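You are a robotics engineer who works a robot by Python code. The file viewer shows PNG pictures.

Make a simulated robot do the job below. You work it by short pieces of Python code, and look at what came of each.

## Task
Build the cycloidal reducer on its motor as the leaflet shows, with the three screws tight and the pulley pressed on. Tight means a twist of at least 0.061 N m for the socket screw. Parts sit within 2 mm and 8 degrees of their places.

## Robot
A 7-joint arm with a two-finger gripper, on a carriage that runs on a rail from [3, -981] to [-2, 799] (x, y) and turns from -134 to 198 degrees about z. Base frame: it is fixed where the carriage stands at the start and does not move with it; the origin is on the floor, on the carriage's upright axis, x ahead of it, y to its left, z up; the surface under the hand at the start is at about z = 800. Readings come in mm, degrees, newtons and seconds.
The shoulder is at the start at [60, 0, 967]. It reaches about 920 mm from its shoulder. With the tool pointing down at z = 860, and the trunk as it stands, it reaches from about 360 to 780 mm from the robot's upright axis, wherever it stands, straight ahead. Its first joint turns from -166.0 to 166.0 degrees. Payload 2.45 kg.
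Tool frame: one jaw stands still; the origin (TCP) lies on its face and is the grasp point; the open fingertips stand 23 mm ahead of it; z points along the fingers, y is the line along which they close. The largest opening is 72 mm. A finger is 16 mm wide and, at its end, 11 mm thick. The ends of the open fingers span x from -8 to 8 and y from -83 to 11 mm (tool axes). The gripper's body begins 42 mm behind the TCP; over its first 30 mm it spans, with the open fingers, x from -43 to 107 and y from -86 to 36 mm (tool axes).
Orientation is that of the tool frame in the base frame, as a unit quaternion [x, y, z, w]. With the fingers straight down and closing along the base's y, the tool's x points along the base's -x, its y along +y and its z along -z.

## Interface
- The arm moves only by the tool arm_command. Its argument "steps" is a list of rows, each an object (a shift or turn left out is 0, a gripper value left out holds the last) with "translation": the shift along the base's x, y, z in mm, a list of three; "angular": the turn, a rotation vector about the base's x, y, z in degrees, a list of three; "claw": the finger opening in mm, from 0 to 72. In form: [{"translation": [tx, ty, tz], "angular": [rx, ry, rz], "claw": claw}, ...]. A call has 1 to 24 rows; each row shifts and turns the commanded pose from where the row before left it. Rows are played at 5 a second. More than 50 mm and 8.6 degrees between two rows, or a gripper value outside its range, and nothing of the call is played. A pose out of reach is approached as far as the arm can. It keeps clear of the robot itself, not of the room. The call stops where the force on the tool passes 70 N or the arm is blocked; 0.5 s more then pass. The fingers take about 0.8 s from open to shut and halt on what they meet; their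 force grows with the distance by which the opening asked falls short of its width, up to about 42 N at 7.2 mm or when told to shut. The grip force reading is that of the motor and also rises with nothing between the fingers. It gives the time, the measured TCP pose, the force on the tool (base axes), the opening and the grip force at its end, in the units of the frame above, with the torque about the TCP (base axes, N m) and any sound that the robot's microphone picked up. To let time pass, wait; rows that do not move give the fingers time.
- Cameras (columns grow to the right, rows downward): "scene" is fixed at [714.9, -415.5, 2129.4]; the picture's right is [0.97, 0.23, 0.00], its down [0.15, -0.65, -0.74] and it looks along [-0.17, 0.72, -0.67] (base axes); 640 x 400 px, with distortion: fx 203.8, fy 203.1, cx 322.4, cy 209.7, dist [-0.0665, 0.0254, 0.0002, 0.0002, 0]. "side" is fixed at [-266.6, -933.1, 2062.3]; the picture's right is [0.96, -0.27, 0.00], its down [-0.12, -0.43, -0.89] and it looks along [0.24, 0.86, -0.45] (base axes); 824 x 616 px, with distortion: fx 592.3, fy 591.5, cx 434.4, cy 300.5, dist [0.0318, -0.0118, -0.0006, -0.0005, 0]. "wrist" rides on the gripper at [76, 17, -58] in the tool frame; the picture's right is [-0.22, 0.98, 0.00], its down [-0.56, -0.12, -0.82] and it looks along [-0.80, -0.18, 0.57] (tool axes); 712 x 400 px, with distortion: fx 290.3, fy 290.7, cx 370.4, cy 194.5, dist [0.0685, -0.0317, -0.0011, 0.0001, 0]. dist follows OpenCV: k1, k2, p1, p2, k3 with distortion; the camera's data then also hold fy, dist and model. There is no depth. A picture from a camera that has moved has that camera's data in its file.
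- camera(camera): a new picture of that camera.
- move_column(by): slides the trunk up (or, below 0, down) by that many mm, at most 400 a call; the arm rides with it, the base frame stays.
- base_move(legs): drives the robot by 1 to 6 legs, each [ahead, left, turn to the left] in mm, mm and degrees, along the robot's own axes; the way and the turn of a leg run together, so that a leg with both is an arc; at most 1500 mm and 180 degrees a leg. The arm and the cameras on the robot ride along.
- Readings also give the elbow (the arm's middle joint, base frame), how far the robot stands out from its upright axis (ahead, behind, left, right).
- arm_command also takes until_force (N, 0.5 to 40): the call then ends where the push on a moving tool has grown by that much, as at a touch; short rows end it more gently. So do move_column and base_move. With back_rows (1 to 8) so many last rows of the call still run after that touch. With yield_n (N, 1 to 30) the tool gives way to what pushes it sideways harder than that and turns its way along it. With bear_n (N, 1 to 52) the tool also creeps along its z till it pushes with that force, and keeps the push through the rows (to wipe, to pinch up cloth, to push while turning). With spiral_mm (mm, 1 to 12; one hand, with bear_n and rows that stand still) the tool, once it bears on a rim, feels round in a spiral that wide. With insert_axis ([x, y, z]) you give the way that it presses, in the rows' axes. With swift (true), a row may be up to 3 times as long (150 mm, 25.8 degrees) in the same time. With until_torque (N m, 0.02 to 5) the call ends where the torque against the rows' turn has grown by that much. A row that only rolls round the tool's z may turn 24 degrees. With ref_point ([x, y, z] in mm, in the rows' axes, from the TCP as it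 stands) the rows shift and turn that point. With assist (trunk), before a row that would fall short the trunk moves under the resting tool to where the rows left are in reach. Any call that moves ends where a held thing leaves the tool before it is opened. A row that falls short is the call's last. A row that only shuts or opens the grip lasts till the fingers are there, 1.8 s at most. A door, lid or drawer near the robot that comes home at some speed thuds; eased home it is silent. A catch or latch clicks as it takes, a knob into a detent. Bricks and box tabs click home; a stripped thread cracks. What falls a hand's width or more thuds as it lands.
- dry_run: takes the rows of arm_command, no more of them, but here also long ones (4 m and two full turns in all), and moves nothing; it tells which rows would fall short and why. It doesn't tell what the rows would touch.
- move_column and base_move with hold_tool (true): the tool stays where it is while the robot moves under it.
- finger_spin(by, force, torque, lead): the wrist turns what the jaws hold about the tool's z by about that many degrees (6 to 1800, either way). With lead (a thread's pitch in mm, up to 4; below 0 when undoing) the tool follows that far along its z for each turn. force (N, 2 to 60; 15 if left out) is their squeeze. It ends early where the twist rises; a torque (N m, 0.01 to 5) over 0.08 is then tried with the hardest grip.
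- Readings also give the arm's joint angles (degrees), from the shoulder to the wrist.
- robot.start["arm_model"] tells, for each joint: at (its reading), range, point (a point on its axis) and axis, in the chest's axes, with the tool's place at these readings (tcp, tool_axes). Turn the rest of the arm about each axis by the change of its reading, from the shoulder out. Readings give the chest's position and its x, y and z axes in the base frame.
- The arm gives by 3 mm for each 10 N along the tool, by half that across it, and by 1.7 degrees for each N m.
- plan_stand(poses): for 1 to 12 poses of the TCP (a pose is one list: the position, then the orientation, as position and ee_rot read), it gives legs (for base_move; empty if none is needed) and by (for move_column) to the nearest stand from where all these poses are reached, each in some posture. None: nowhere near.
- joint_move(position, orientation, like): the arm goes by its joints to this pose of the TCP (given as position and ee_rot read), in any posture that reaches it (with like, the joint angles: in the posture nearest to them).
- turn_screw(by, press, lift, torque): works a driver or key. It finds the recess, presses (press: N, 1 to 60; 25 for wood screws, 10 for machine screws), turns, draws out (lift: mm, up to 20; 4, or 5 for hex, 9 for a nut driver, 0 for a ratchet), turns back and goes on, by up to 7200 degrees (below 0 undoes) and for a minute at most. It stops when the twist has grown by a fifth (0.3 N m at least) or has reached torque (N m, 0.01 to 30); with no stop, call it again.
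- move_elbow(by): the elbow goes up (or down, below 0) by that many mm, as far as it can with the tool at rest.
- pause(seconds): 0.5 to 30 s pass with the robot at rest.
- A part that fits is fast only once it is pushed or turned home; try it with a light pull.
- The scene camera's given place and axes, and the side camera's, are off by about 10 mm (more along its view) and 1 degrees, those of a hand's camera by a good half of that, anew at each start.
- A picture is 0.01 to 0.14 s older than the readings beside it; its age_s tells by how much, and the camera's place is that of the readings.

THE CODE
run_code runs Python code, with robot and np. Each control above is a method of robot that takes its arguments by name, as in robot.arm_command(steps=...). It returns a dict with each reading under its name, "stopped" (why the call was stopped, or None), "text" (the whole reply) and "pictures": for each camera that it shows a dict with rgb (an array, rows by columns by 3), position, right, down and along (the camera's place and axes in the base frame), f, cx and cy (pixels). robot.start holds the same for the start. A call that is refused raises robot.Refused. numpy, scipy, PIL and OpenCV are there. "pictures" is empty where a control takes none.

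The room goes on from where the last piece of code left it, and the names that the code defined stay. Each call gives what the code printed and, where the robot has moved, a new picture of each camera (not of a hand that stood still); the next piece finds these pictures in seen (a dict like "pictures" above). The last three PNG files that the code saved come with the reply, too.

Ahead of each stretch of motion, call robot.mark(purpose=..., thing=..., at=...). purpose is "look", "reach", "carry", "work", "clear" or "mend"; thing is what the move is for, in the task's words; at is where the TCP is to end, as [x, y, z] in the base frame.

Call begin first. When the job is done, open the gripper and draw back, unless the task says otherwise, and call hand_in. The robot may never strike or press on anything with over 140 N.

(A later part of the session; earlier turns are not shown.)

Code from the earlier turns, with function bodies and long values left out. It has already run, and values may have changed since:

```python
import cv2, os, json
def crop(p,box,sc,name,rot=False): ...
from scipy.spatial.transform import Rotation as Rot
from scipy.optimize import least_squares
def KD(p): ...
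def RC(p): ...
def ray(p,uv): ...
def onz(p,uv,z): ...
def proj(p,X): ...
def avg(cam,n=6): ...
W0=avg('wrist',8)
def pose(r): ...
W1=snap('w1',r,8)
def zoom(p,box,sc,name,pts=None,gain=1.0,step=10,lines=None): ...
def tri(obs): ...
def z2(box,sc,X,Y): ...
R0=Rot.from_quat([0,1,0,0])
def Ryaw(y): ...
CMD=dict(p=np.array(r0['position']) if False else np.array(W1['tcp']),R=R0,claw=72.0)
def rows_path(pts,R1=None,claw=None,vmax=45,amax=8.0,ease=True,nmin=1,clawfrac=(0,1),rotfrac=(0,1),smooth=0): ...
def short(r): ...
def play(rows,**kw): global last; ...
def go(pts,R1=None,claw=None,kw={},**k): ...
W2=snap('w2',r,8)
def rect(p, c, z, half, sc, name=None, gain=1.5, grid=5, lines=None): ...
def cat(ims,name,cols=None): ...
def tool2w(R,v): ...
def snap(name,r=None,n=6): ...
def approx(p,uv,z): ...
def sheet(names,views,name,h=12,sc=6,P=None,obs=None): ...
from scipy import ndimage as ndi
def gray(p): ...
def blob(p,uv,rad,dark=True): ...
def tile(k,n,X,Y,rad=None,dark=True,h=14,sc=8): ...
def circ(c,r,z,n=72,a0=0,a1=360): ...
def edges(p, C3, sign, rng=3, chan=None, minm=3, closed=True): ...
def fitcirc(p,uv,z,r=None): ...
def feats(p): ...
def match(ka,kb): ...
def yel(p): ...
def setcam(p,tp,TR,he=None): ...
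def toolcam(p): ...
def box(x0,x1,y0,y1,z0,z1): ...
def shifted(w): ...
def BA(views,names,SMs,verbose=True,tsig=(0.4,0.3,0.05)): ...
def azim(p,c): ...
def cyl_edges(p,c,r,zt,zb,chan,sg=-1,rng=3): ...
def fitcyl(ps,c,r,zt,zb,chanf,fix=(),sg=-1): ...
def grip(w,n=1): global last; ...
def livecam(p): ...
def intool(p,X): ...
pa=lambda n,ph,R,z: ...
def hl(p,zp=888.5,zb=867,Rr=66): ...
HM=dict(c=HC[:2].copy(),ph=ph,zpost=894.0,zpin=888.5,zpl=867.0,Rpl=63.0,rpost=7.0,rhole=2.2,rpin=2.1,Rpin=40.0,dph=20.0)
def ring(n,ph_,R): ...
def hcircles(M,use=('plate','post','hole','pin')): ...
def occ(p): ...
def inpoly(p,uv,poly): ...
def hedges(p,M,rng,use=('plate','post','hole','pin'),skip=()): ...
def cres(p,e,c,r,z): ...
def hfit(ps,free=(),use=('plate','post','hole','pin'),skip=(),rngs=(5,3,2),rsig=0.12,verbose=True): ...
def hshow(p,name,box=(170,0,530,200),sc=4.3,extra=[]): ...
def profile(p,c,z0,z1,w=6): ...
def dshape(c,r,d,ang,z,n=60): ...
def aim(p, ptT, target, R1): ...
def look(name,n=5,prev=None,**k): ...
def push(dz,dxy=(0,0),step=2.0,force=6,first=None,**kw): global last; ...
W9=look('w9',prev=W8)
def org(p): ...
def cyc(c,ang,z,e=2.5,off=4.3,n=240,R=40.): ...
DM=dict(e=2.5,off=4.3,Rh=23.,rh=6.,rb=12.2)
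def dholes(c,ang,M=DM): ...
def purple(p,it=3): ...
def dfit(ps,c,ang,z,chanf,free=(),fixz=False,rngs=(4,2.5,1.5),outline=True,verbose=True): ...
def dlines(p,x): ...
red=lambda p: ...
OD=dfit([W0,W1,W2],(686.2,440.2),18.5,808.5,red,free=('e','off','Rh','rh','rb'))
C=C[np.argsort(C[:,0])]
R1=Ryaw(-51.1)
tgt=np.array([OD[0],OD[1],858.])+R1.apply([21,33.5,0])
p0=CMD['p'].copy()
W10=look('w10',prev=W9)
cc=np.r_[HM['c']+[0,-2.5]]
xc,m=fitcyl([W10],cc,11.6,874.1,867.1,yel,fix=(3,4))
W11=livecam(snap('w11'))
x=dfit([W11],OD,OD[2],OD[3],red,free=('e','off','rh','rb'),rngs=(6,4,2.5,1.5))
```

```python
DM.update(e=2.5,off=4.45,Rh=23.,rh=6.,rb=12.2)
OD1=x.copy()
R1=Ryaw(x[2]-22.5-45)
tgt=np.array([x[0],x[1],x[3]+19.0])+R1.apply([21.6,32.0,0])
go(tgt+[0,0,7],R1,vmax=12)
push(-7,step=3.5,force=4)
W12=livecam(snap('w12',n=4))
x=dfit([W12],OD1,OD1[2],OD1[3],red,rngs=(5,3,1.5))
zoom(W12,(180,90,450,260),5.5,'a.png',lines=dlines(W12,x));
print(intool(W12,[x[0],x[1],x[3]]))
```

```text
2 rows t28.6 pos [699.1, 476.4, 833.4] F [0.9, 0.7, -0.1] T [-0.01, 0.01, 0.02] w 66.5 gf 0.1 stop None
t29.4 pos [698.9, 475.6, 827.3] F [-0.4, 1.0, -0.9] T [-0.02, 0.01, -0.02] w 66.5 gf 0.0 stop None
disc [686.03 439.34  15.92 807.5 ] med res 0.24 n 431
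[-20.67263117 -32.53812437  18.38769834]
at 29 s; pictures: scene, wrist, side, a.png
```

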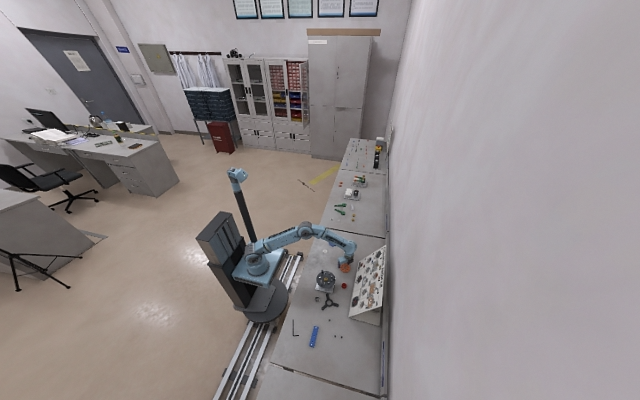

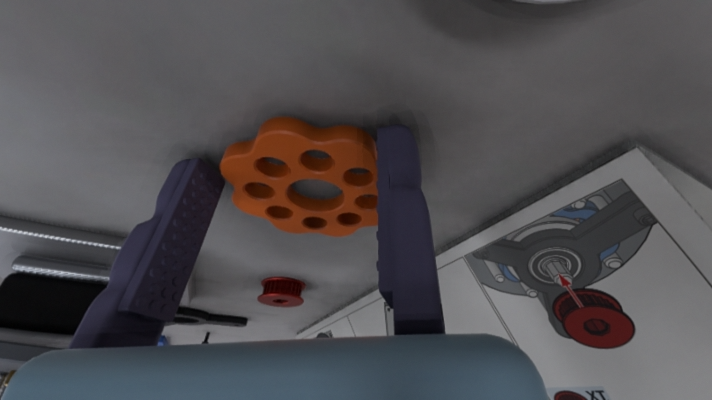

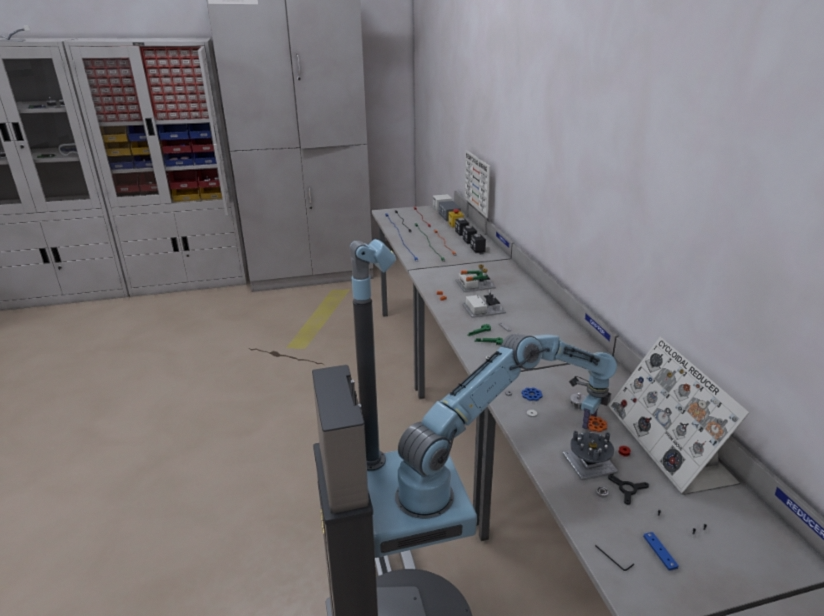

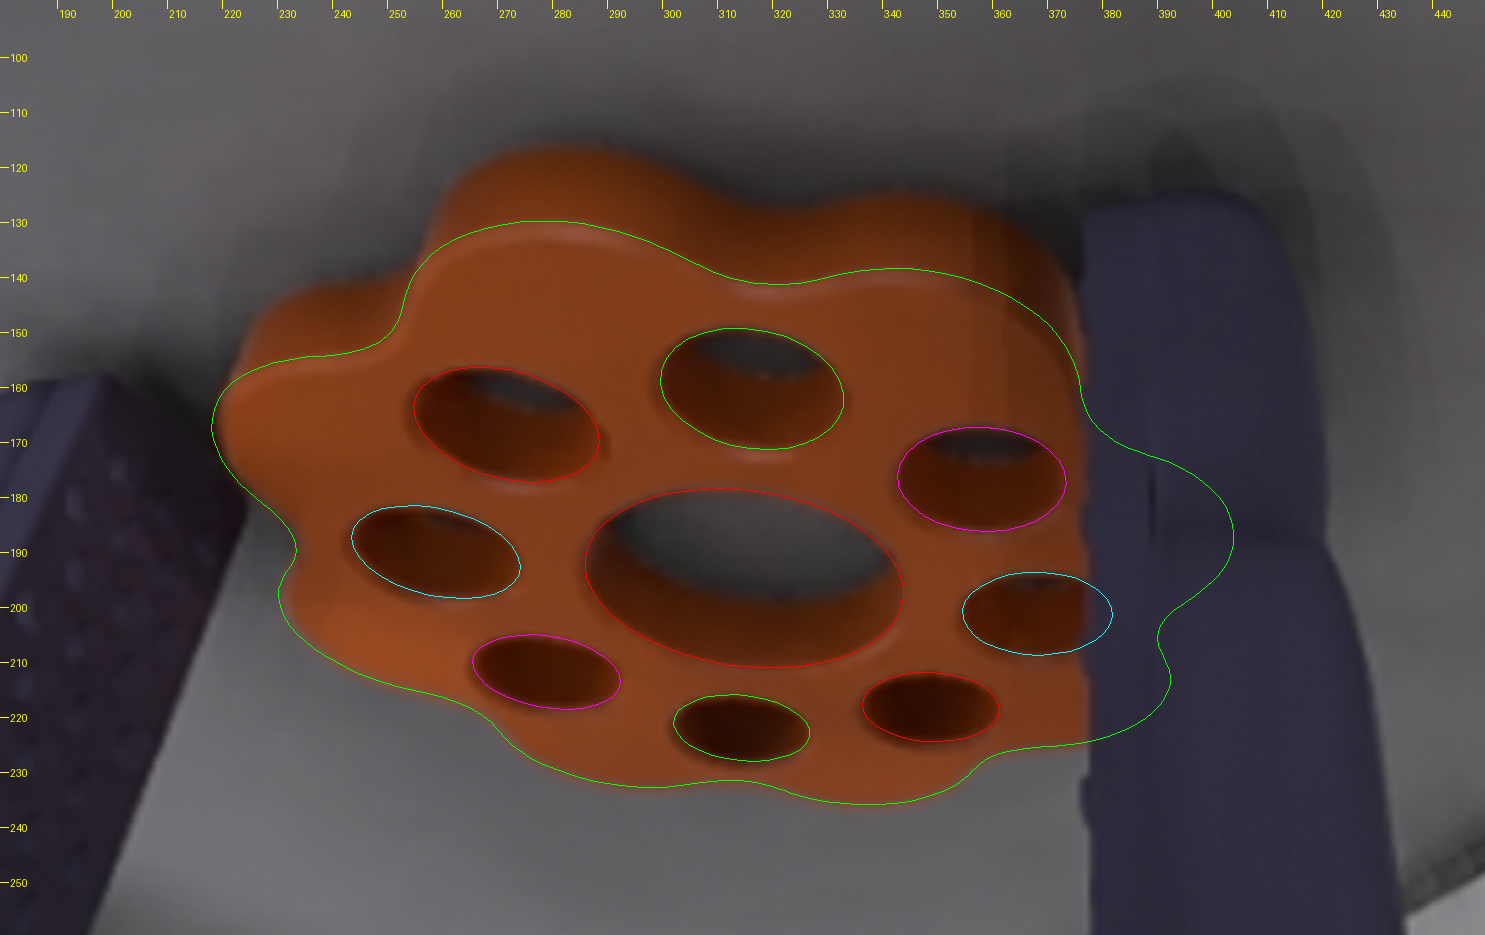

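```python
x=dfit([W12],x,x[2],x[3],red,free=('off','rh','rb'),rngs=(2,1.5));tt=intool(W12,[x[0],x[1],x[3]]);print(tt)
d=CMD['R'].apply([21.4+tt[0],tt[1]+31.3,0])+[0,0,19.2-tt[2]];print(d)
play([dict(translation=[float(v) for v in d],claw=63.0),dict(claw=63.0)]);CMD['p']=CMD['p']+d
grip(52,2)
W13=livecam(snap('w13',n=4))
x=dfit([W13],x,x[2],x[3],red,free=('off','rh','rb'),rngs=(6,4,2.5,1.5))
zoom(W13,(180,90,450,260),5.5,'a.png',lines=dlines(W13,x));
print(intool(W13,[x[0],x[1],x[3]]))
```

```text
disc [686.02 439.4   15.93 807.53   4.46   5.91  12.17] med res 0.20 n 431
[-20.62313061 -32.51407386  18.35572024]
[-1.43326411 -0.15249716  0.84427976]
t30.9 pos [697.8, 476.5, 828.5] F [-0.8, -0.2, 0.9] T [-0.03, 0.04, 0.01] w 59.1 gf 41.2 stop None
disc [687.35 440.34  15.91 807.56   4.43   5.92  12.17] med res 0.18 n 404
[-21.49840941 -29.67128281  19.1740047 ]
at 31 s; pictures: scene, wrist, side, a.png
```

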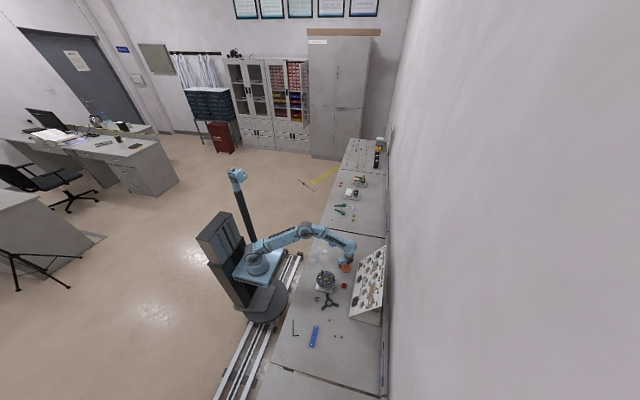

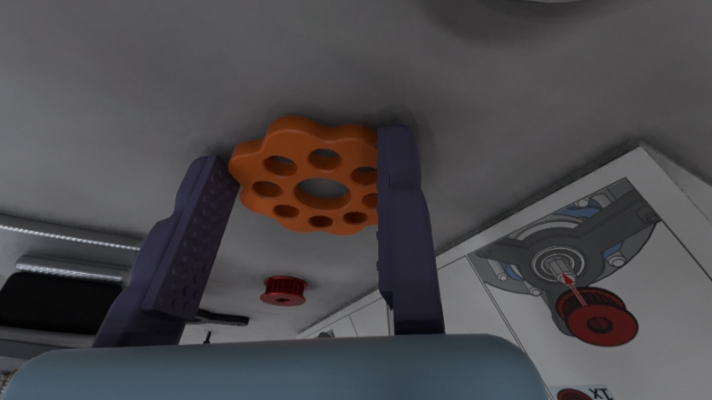

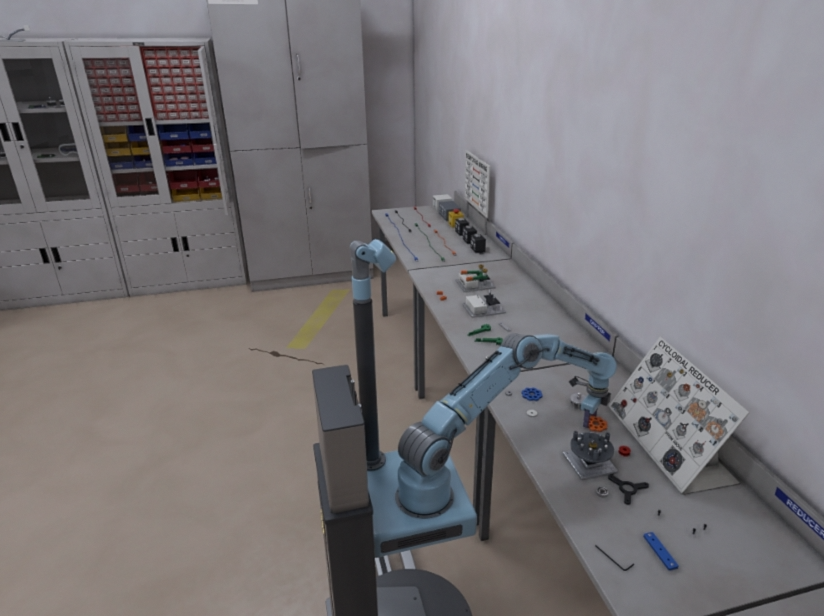

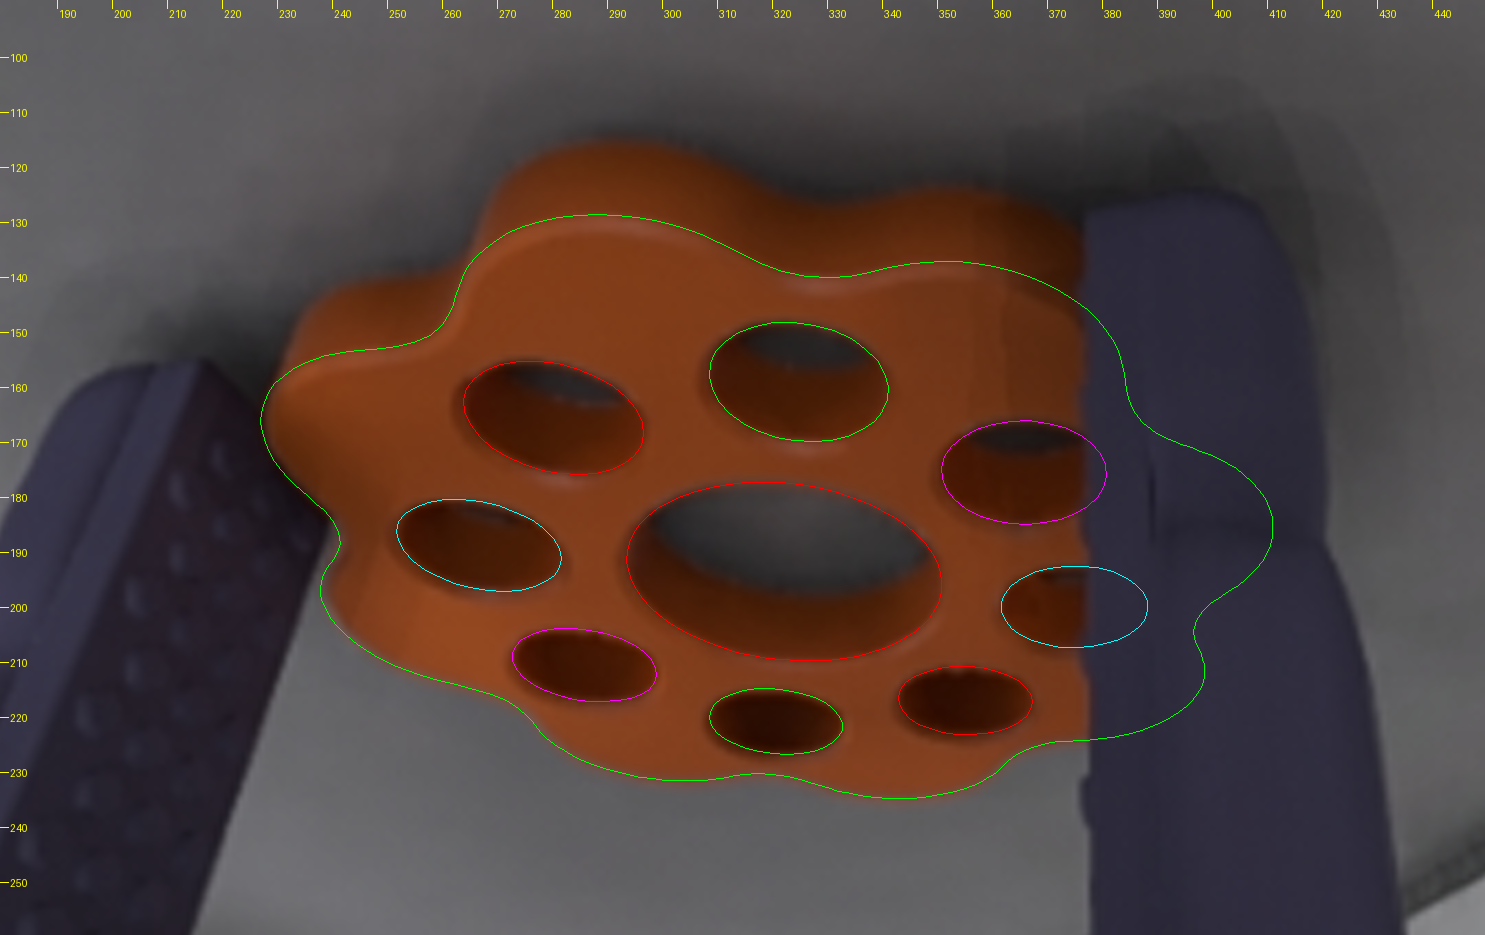

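```python
dT=intool(W13,[x[0],x[1],x[3]]);dA=x[2]-(-51.31);print(Rot.as_euler(CMD['R']*R0.inv(),'xyz',degrees=True),dA)
def yawof(R): return (R*R0.inv()).as_rotvec(degrees=True)[2]
dA=x[2]-yawof(CMD['R'])
th=np.radians(-89.0);DT1=HM['c']+2.4*np.array([np.cos(th),np.sin(th)])
R1=Ryaw(0.2-dA)
tgt=np.r_[DT1,905.5]-R1.apply(dT);print(tgt)
robot.mark(purpose='carry',thing='orange cycloidal disc',at=[float(tgt[0]),float(tgt[1]),912.5])
p0=CMD['p'].copy()
r=go([p0+[-3,0,108],[tgt[0]+15,tgt[1]+25,938],tgt],R1,smooth=45,vmax=28,rotfrac=(0.15,0.9))
W14=look('w14',n=6)
c=W14['tp']+W14['TR'].apply(dT)
x=dfit([W14],c,yawof(W14['TR'])+dA,c[2],red,free=('off','rh','rb'),rngs=(4,2.5,1.5))
print(intool(W14,[x[0],x[1],x[3]]),x[:2]-DT1)
hshow(W14,'a.png',box=(120,0,520,260),sc=3.9,extra=dlines(W14,x))
```

```text
[  0.           0.         -51.31203737] 67.21933959469652
[595.80784912 309.74636375 924.6740047 ]
12 rows t33.8 pos [597.9, 310.3, 925.1] F [0.0, 0.4, -0.5] T [0.02, 0.01, 0.02] w 59.1 gf 41.2 stop None
dev [ 1.74  1.71 -0.73  0.12 -0.05  0.03] sd [0.09 0.08 0.06] plate:60/0.12 post0:26/0.13 hole0:20/0.07 post1:16/0.61 hole1:17/0.17 post2:8/0.21
disc [5.7867e+02 2.8000e+02 2.3000e-01 9.0464e+02 4.4000e+00 5.9100e+00
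 1.2210e+01] med res 0.20 n 399
[-21.6041595  -29.70263973  19.21539199] [1.78768718 1.62709313]
at 34 s; pictures: scene, wrist, side, a.png
```

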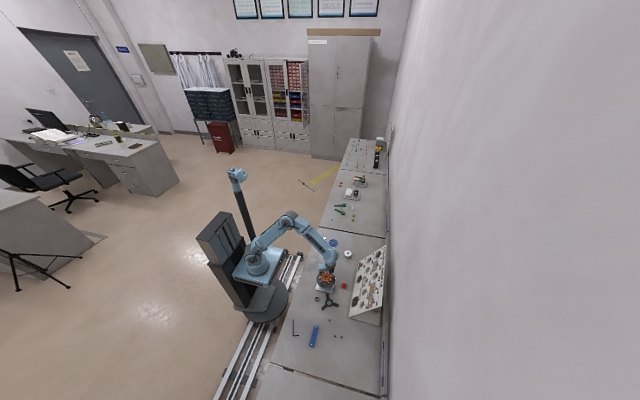

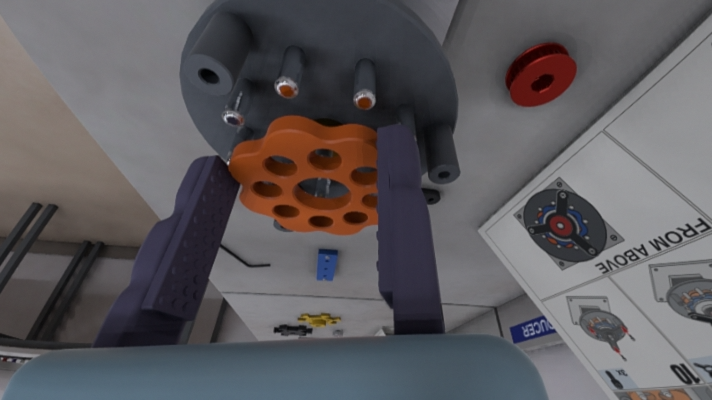

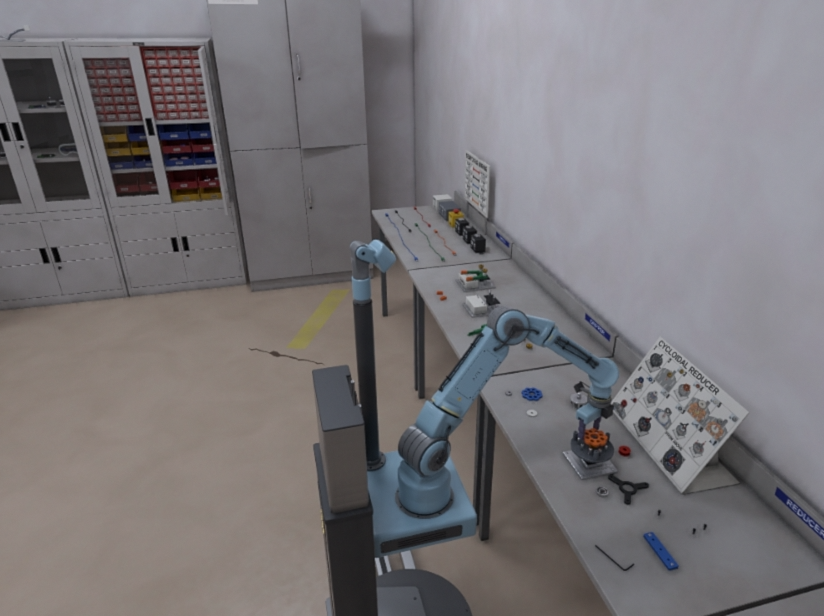

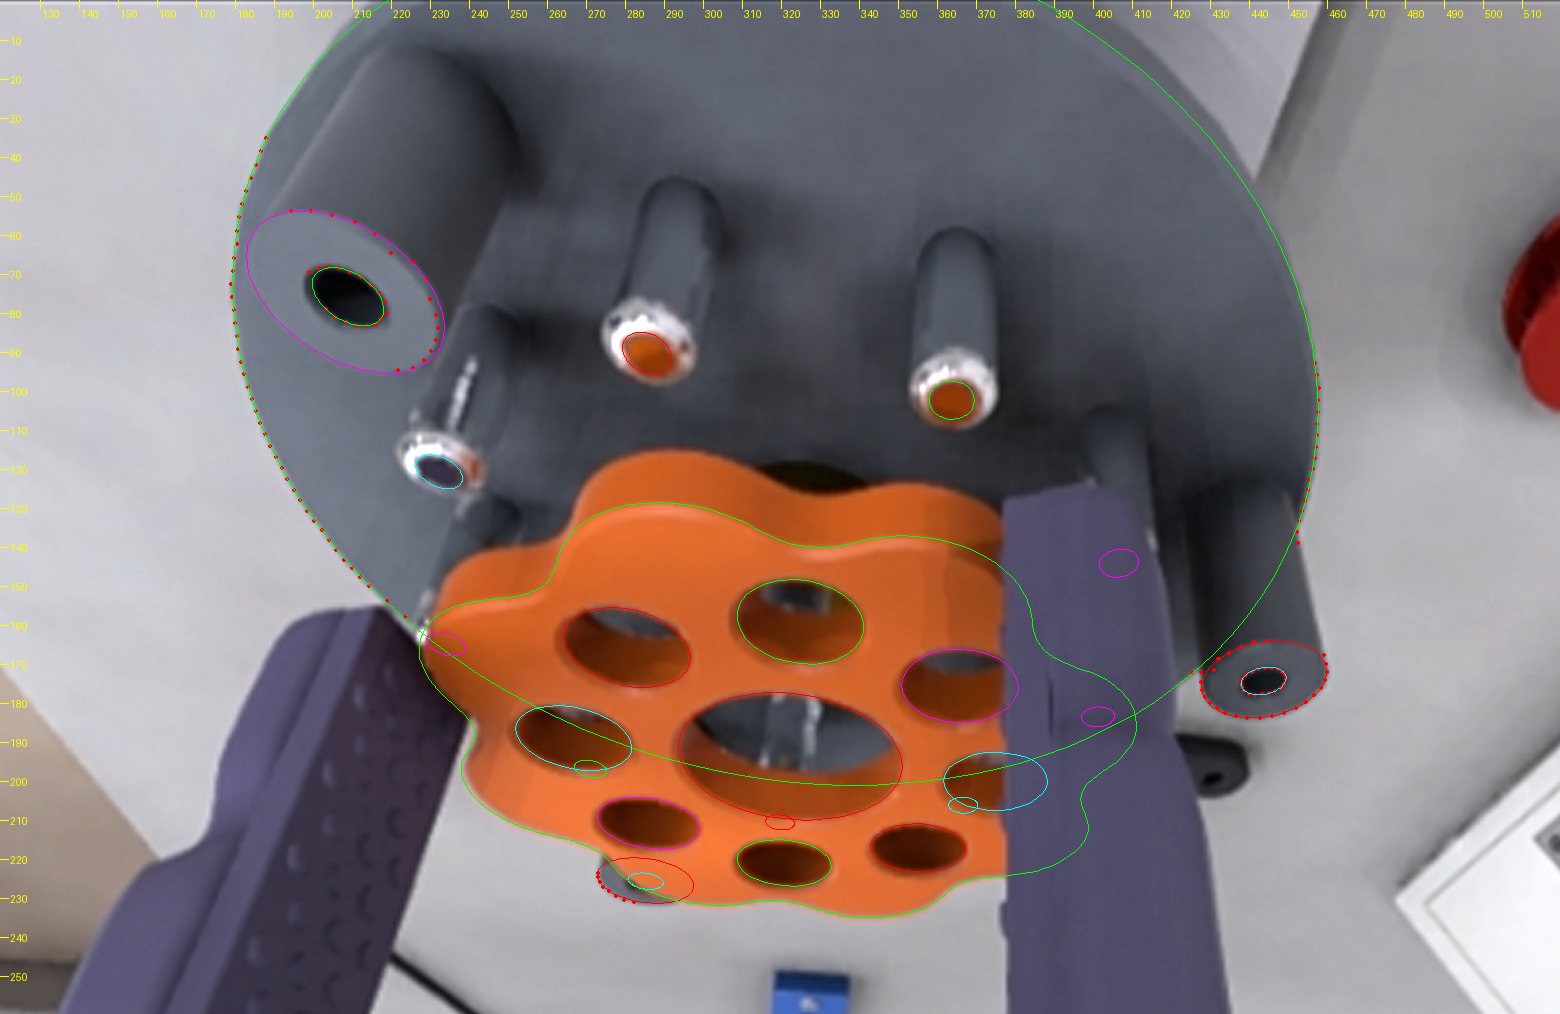

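```python
np.set_printoptions(suppress=True)
dT=intool(W14,[x[0],x[1],x[3]])
go(aim(W14,dT,np.r_[DT1,897.8],CMD['R']),vmax=4)
W15=look('w15',prev=W14)
print(W15['tp']+W15['TR'].apply(dT)-np.r_[DT1,0],yawof(W15['TR'])+dA)
c=W15['tp']+W15['TR'].apply(dT)
hshow(W15,'a.png',box=(120,0,520,260),sc=3.9,extra=dlines(W15,[c[0],c[1],yawof(W15['TR'])+dA,c[2]]))
```

```text
2 rows t34.6 pos [595.1, 309.3, 918.4] F [-0.5, 0.2, -0.2] T [0.02, 0.0, -0.01] w 59.1 gf 41.0 stop None
dev [ 0.31  0.82  0.59  0.15 -0.06  0.02] sd [0.07 0.06 0.05] plate:60/0.12 post0:26/0.16 hole0:20/0.09 post1:16/0.13 hole1:18/0.14 post2:16/0.22 hole2:7/0.39
[ -1.43527324  -0.8748535  899.10360737] 0.22384635300443279
at 35 s; pictures: scene, wrist, side, a.png
```

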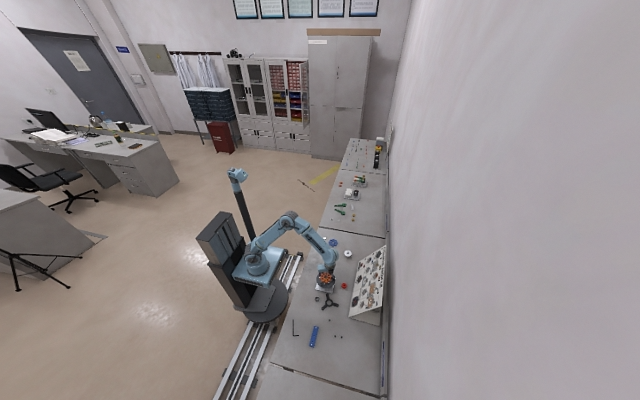

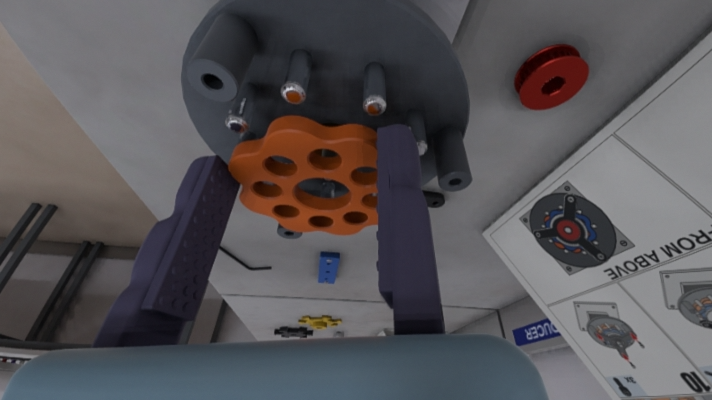

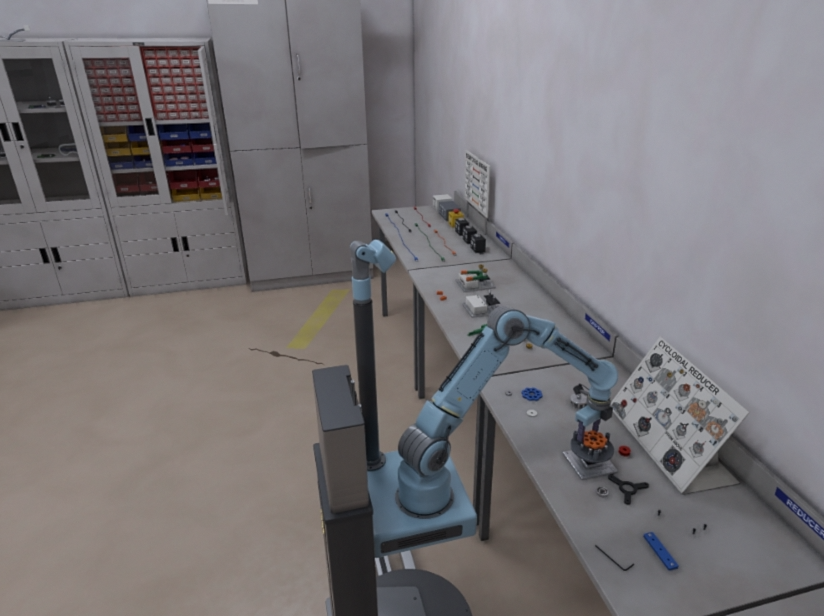

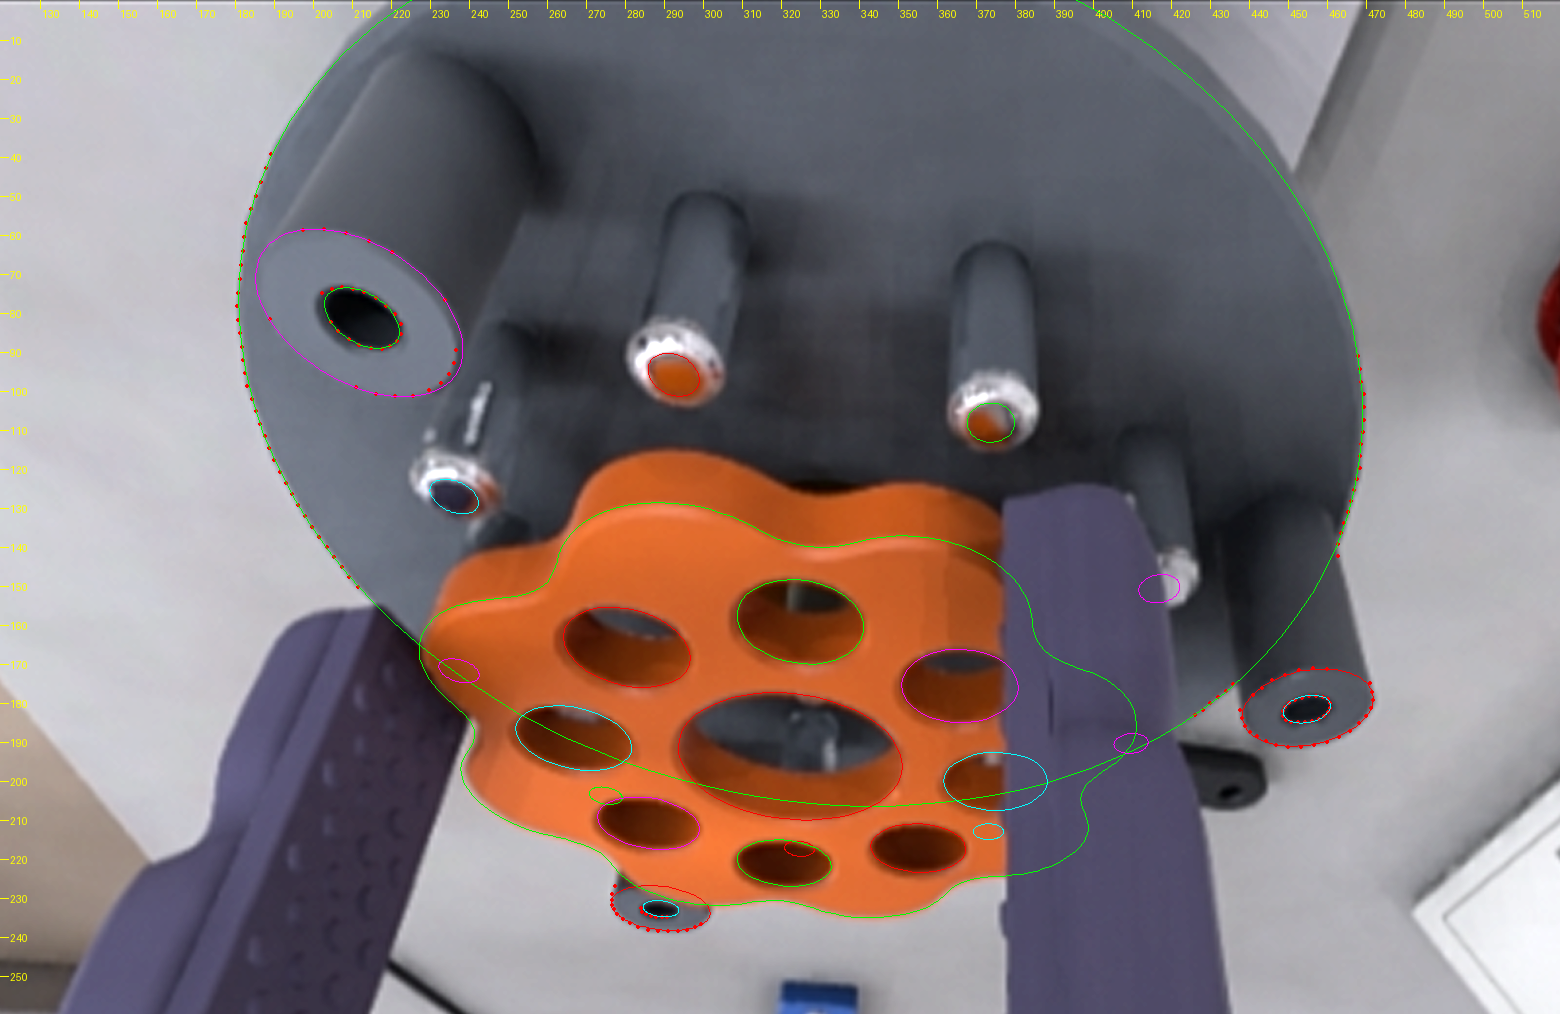

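```python
go(aim(W15,dT,np.r_[DT1,896.8],CMD['R']),vmax=1.6)
W16=look('w16',prev=W15)
print(W16['tp']+W16['TR'].apply(dT)-np.r_[DT1,0],yawof(W16['TR'])+dA)
```

```text
2 rows t35.4 pos [594.6, 309.3, 916.3] F [-0.2, 0.1, -0.4] T [0.01, 0.01, 0.02] w 59.1 gf 41.1 stop None
dev [-0.01  0.43  0.39  0.18 -0.01  0.02] sd [0.07 0.06 0.05] plate:57/0.14 post0:24/0.17 hole0:20/0.14 post1:17/0.14 hole1:19/0.19 post2:21/0.17 hole2:20/0.21 pin2:5/0.59
[ -0.33878059  -0.37840484 896.60290707] 0.22020682688709314
at 35 s; pictures: scene, wrist, side
```

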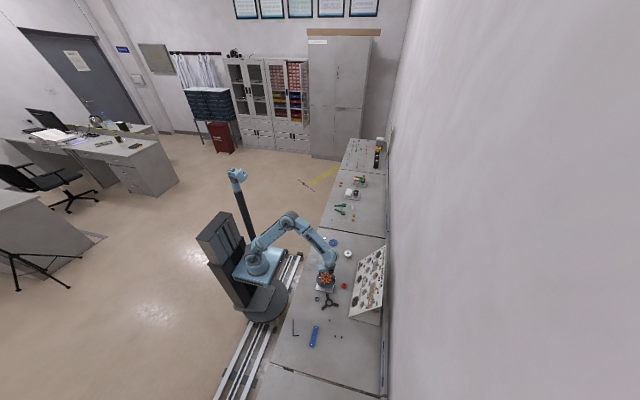

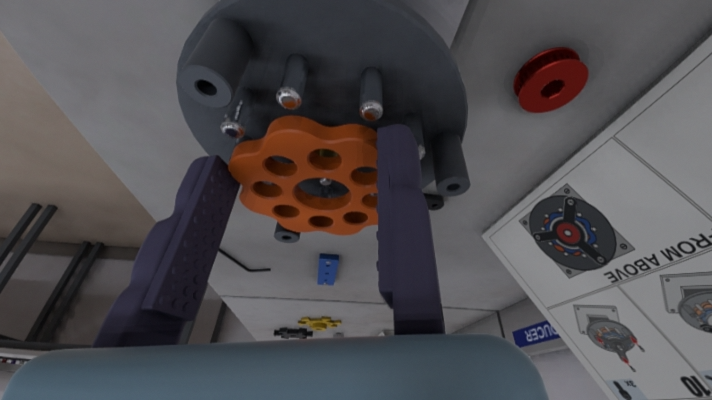

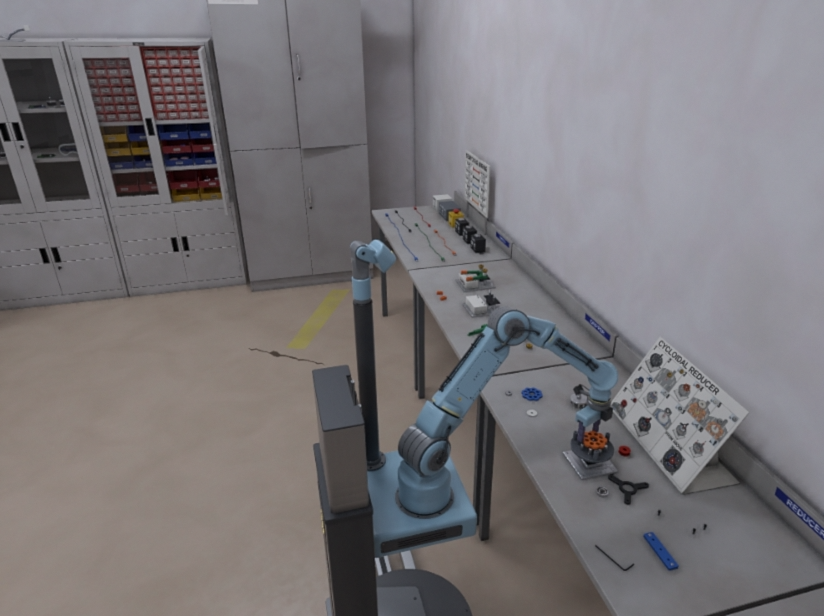

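```python
r=push(-3.7,(0.35,0.35),step=1.0,force=4)
W17=look('w17',prev=W16)
c=W17['tp']+W17['TR'].apply(dT);print(c-np.r_[DT1,0],W17['tp'])
x=dfit([W17],c,yawof(W17['TR'])+dA,c[2],red,free=('off','rh','rb'),rngs=(2.5,1.5));print(intool(W17,[x[0],x[1],x[3]]))
hshow(W17,'a.png',box=(120,0,520,260),sc=3.9,extra=dlines(W17,x))
```

```text
t36.4 pos [595.2, 310.5, 913.5] F [-0.4, 0.7, 0.5] T [0.03, 0.02, -0.04] w 59.1 gf 41.1 stop None
dev [-0.26  0.27  1.29  0.19  0.02 -0.03] sd [0.07 0.06 0.05] plate:55/0.13 post0:28/0.17 hole0:20/0.13 post1:20/0.31 hole1:17/0.24 post2:29/0.24 hole2:20/0.23 pin1:8/0.36 pin2:8/0.47
[ -0.27131217  -0.16913957 893.80184533] [595.54561469 309.61328889 913.11616885]
disc [576.59 278.07   0.17 893.72   4.4    5.91  12.2 ] med res 0.19 n 405
[-21.71789826 -29.77125126  19.29842423]
at 36 s; pictures: scene, wrist, side, a.png
```

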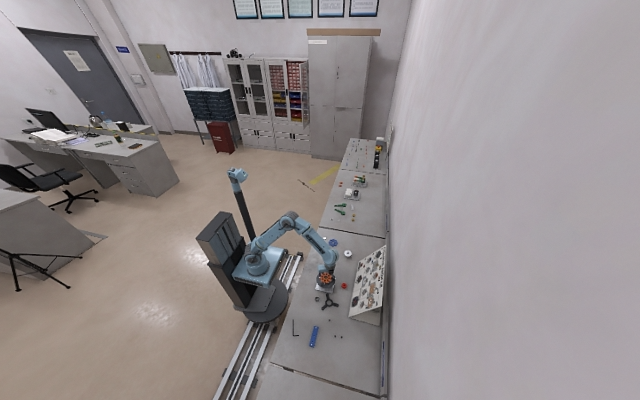

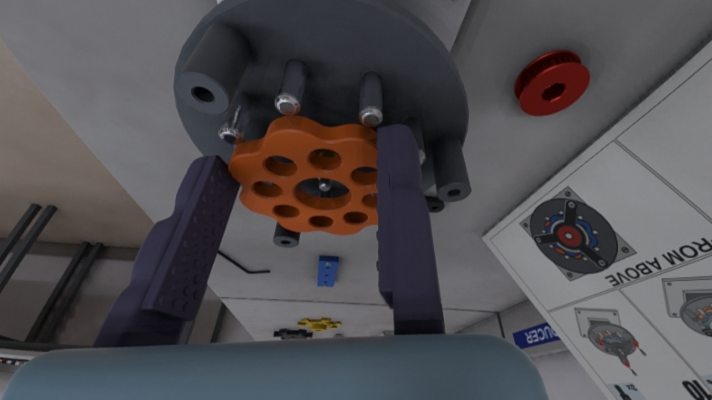

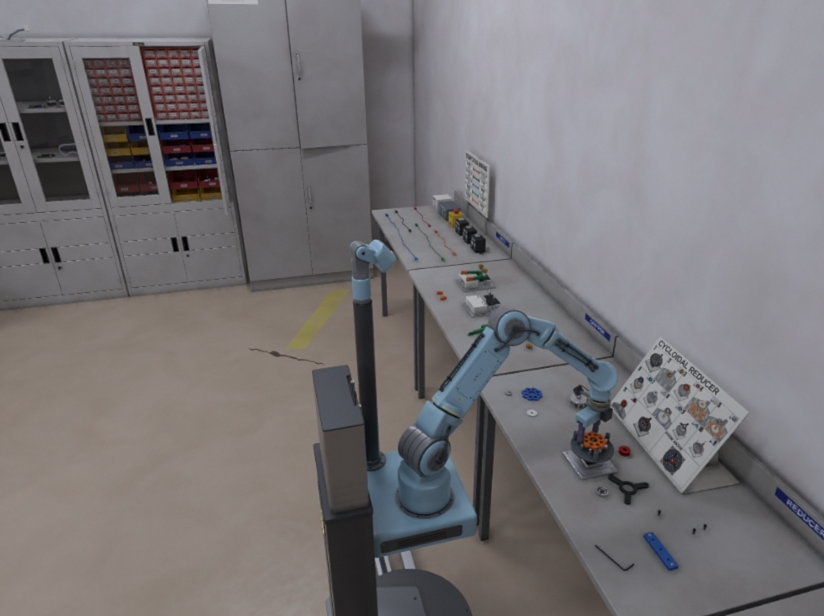

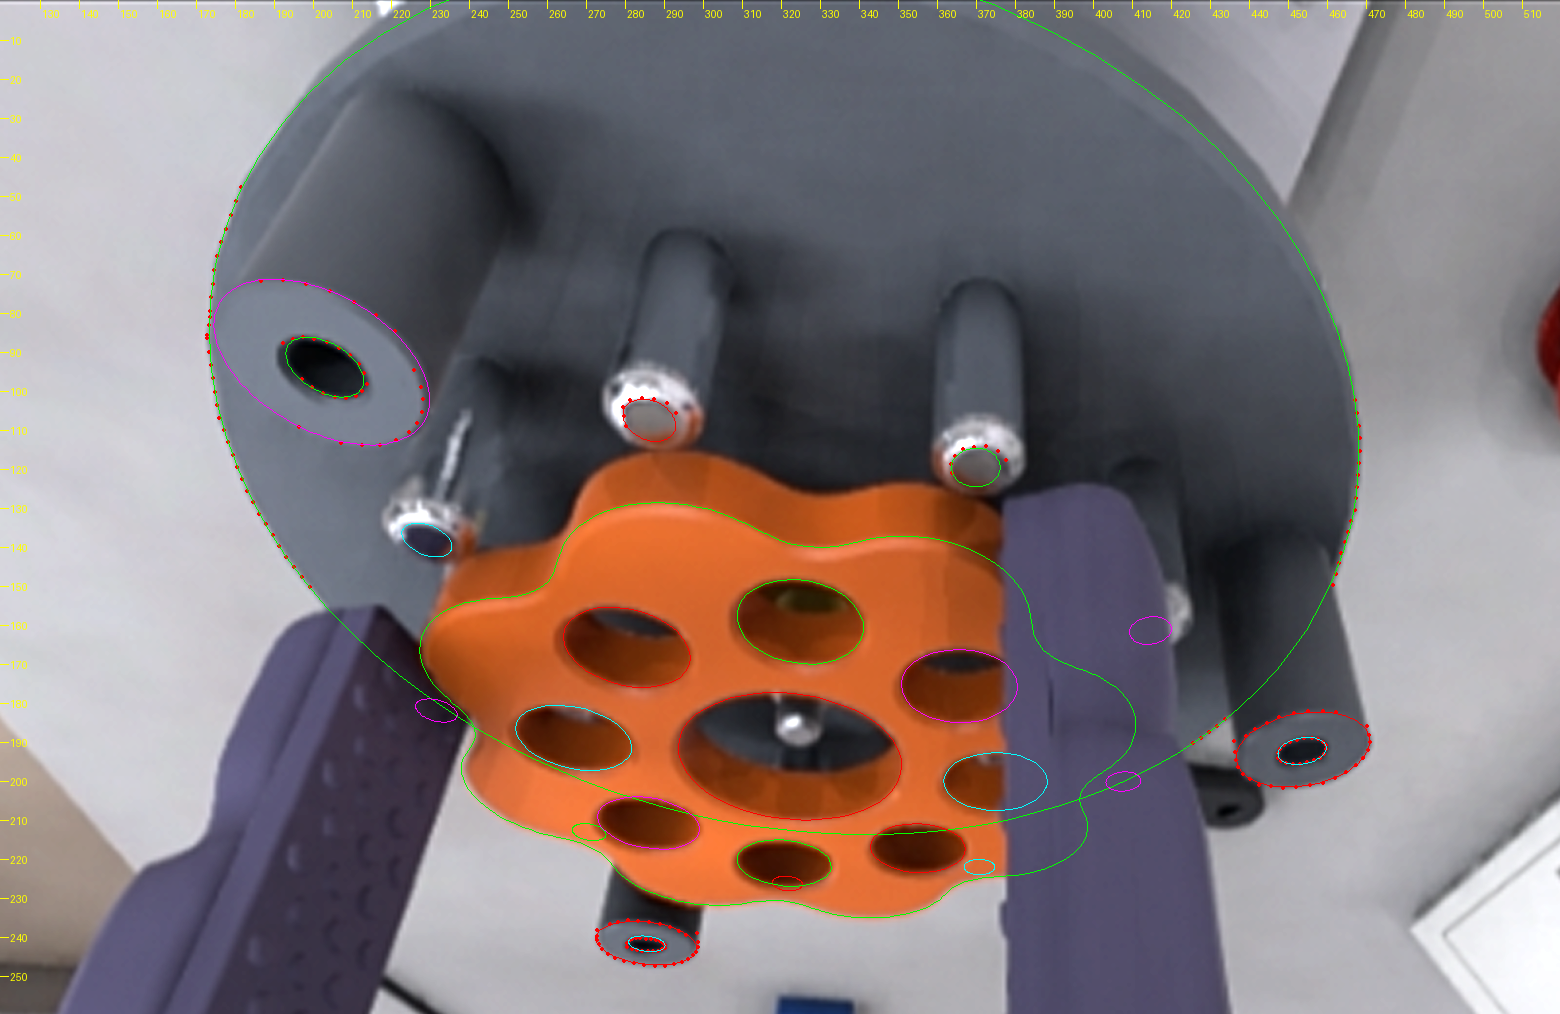

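```python
r=push(-1.3,(0.35,0.25),step=0.7,force=3)
W18=look('w18',prev=W17,n=3)
c=W18['tp']+W18['TR'].apply(dT);print(c-np.r_[DT1,0],W18['tp'])
if np.abs(c[:2]-DT1).max()<0.7 and c[2]<893.3:
    robot.mark(purpose='clear',thing='orange cycloidal disc',at=[596,310,935])
    r=grip(65,2);print(r['text'])
    W19=look('w19',prev=W18)
    hshow(W19,'a.png',box=(120,0,520,260),sc=3.9,extra=dlines(W19,[DT1[0],DT1[1],0.2,874.1]))
```

```text
t37.0 pos [596.0, 309.1, 913.3] F [-0.5, 0.0, -0.5] T [-0.03, 0.0, 0.02] w 59.1 gf 40.7 stop None
dev [-0.54  0.03  1.29  0.21  0.   -0.02] sd [0.06 0.06 0.05] plate:54/0.12 post0:28/0.16 hole0:20/0.11 post1:23/0.28 hole1:17/0.21 post2:29/0.17 hole2:20/0.20 pin1:8/0.90 pin2:9/0.46
[ -0.19270668  -0.15545696 892.49079731] [595.61304524 309.62452448 911.82004586]
t38.0 pos [596.0, 309.1, 913.2] F [0.4, -0.6, 0.1] T [-0.04, 0.03, -0.05] w 65.2 gf 0.1 stop None
time: 38.0
position: [596.0, 309.1, 913.2]
ee_rot: [0.551, 0.834, 0.002, 0.0]
contact_force: [0.4, -0.6, 0.1]
mean force: [-0.12, 0.26, 0.4]
torque: [-0.04, 0.03, -0.05]
width: 65.2
gripper_force: 0.1
joint angles: [-22.7, 39.0, -31.5, 95.3, 7.8, 61.6, 32.3]
elbow: [325.5, 381.1, 1260.2]
joints allow a turn about the tool's z of: [230.0, -250.0]
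trunk travel left (down, up): [-450.0, 140.0]
robot x, y, heading: [-1.8, 290.4, 0.2]
stands out: [659.0, 228.0, 719.0, 1481.0]
chest position: [-2.1, 290.7, 966.7]
chest axes: [[1.0, 0.0017, 0.0], [-0.0017, 1.0, 0.0], [0.0, 0.0, 1.0]]
dev [-0.65 -0.    1.01  0.25  0.02 -0.03] sd [0.06 0.05 0.05] plate:70/0.18 post0:27/0.21 hole0:20/0.17 post1:19/0.32 hole1:18/0.17 post2:29/0.22 hole2:20/0.16 pin1:10/0.78 pin2:11/0.52 pin4:7/0.58 pin5:6/0.24 pin6:5/0.24 pin7:6/0.21
at 38 s; pictures: scene, wrist, side, a.png
```

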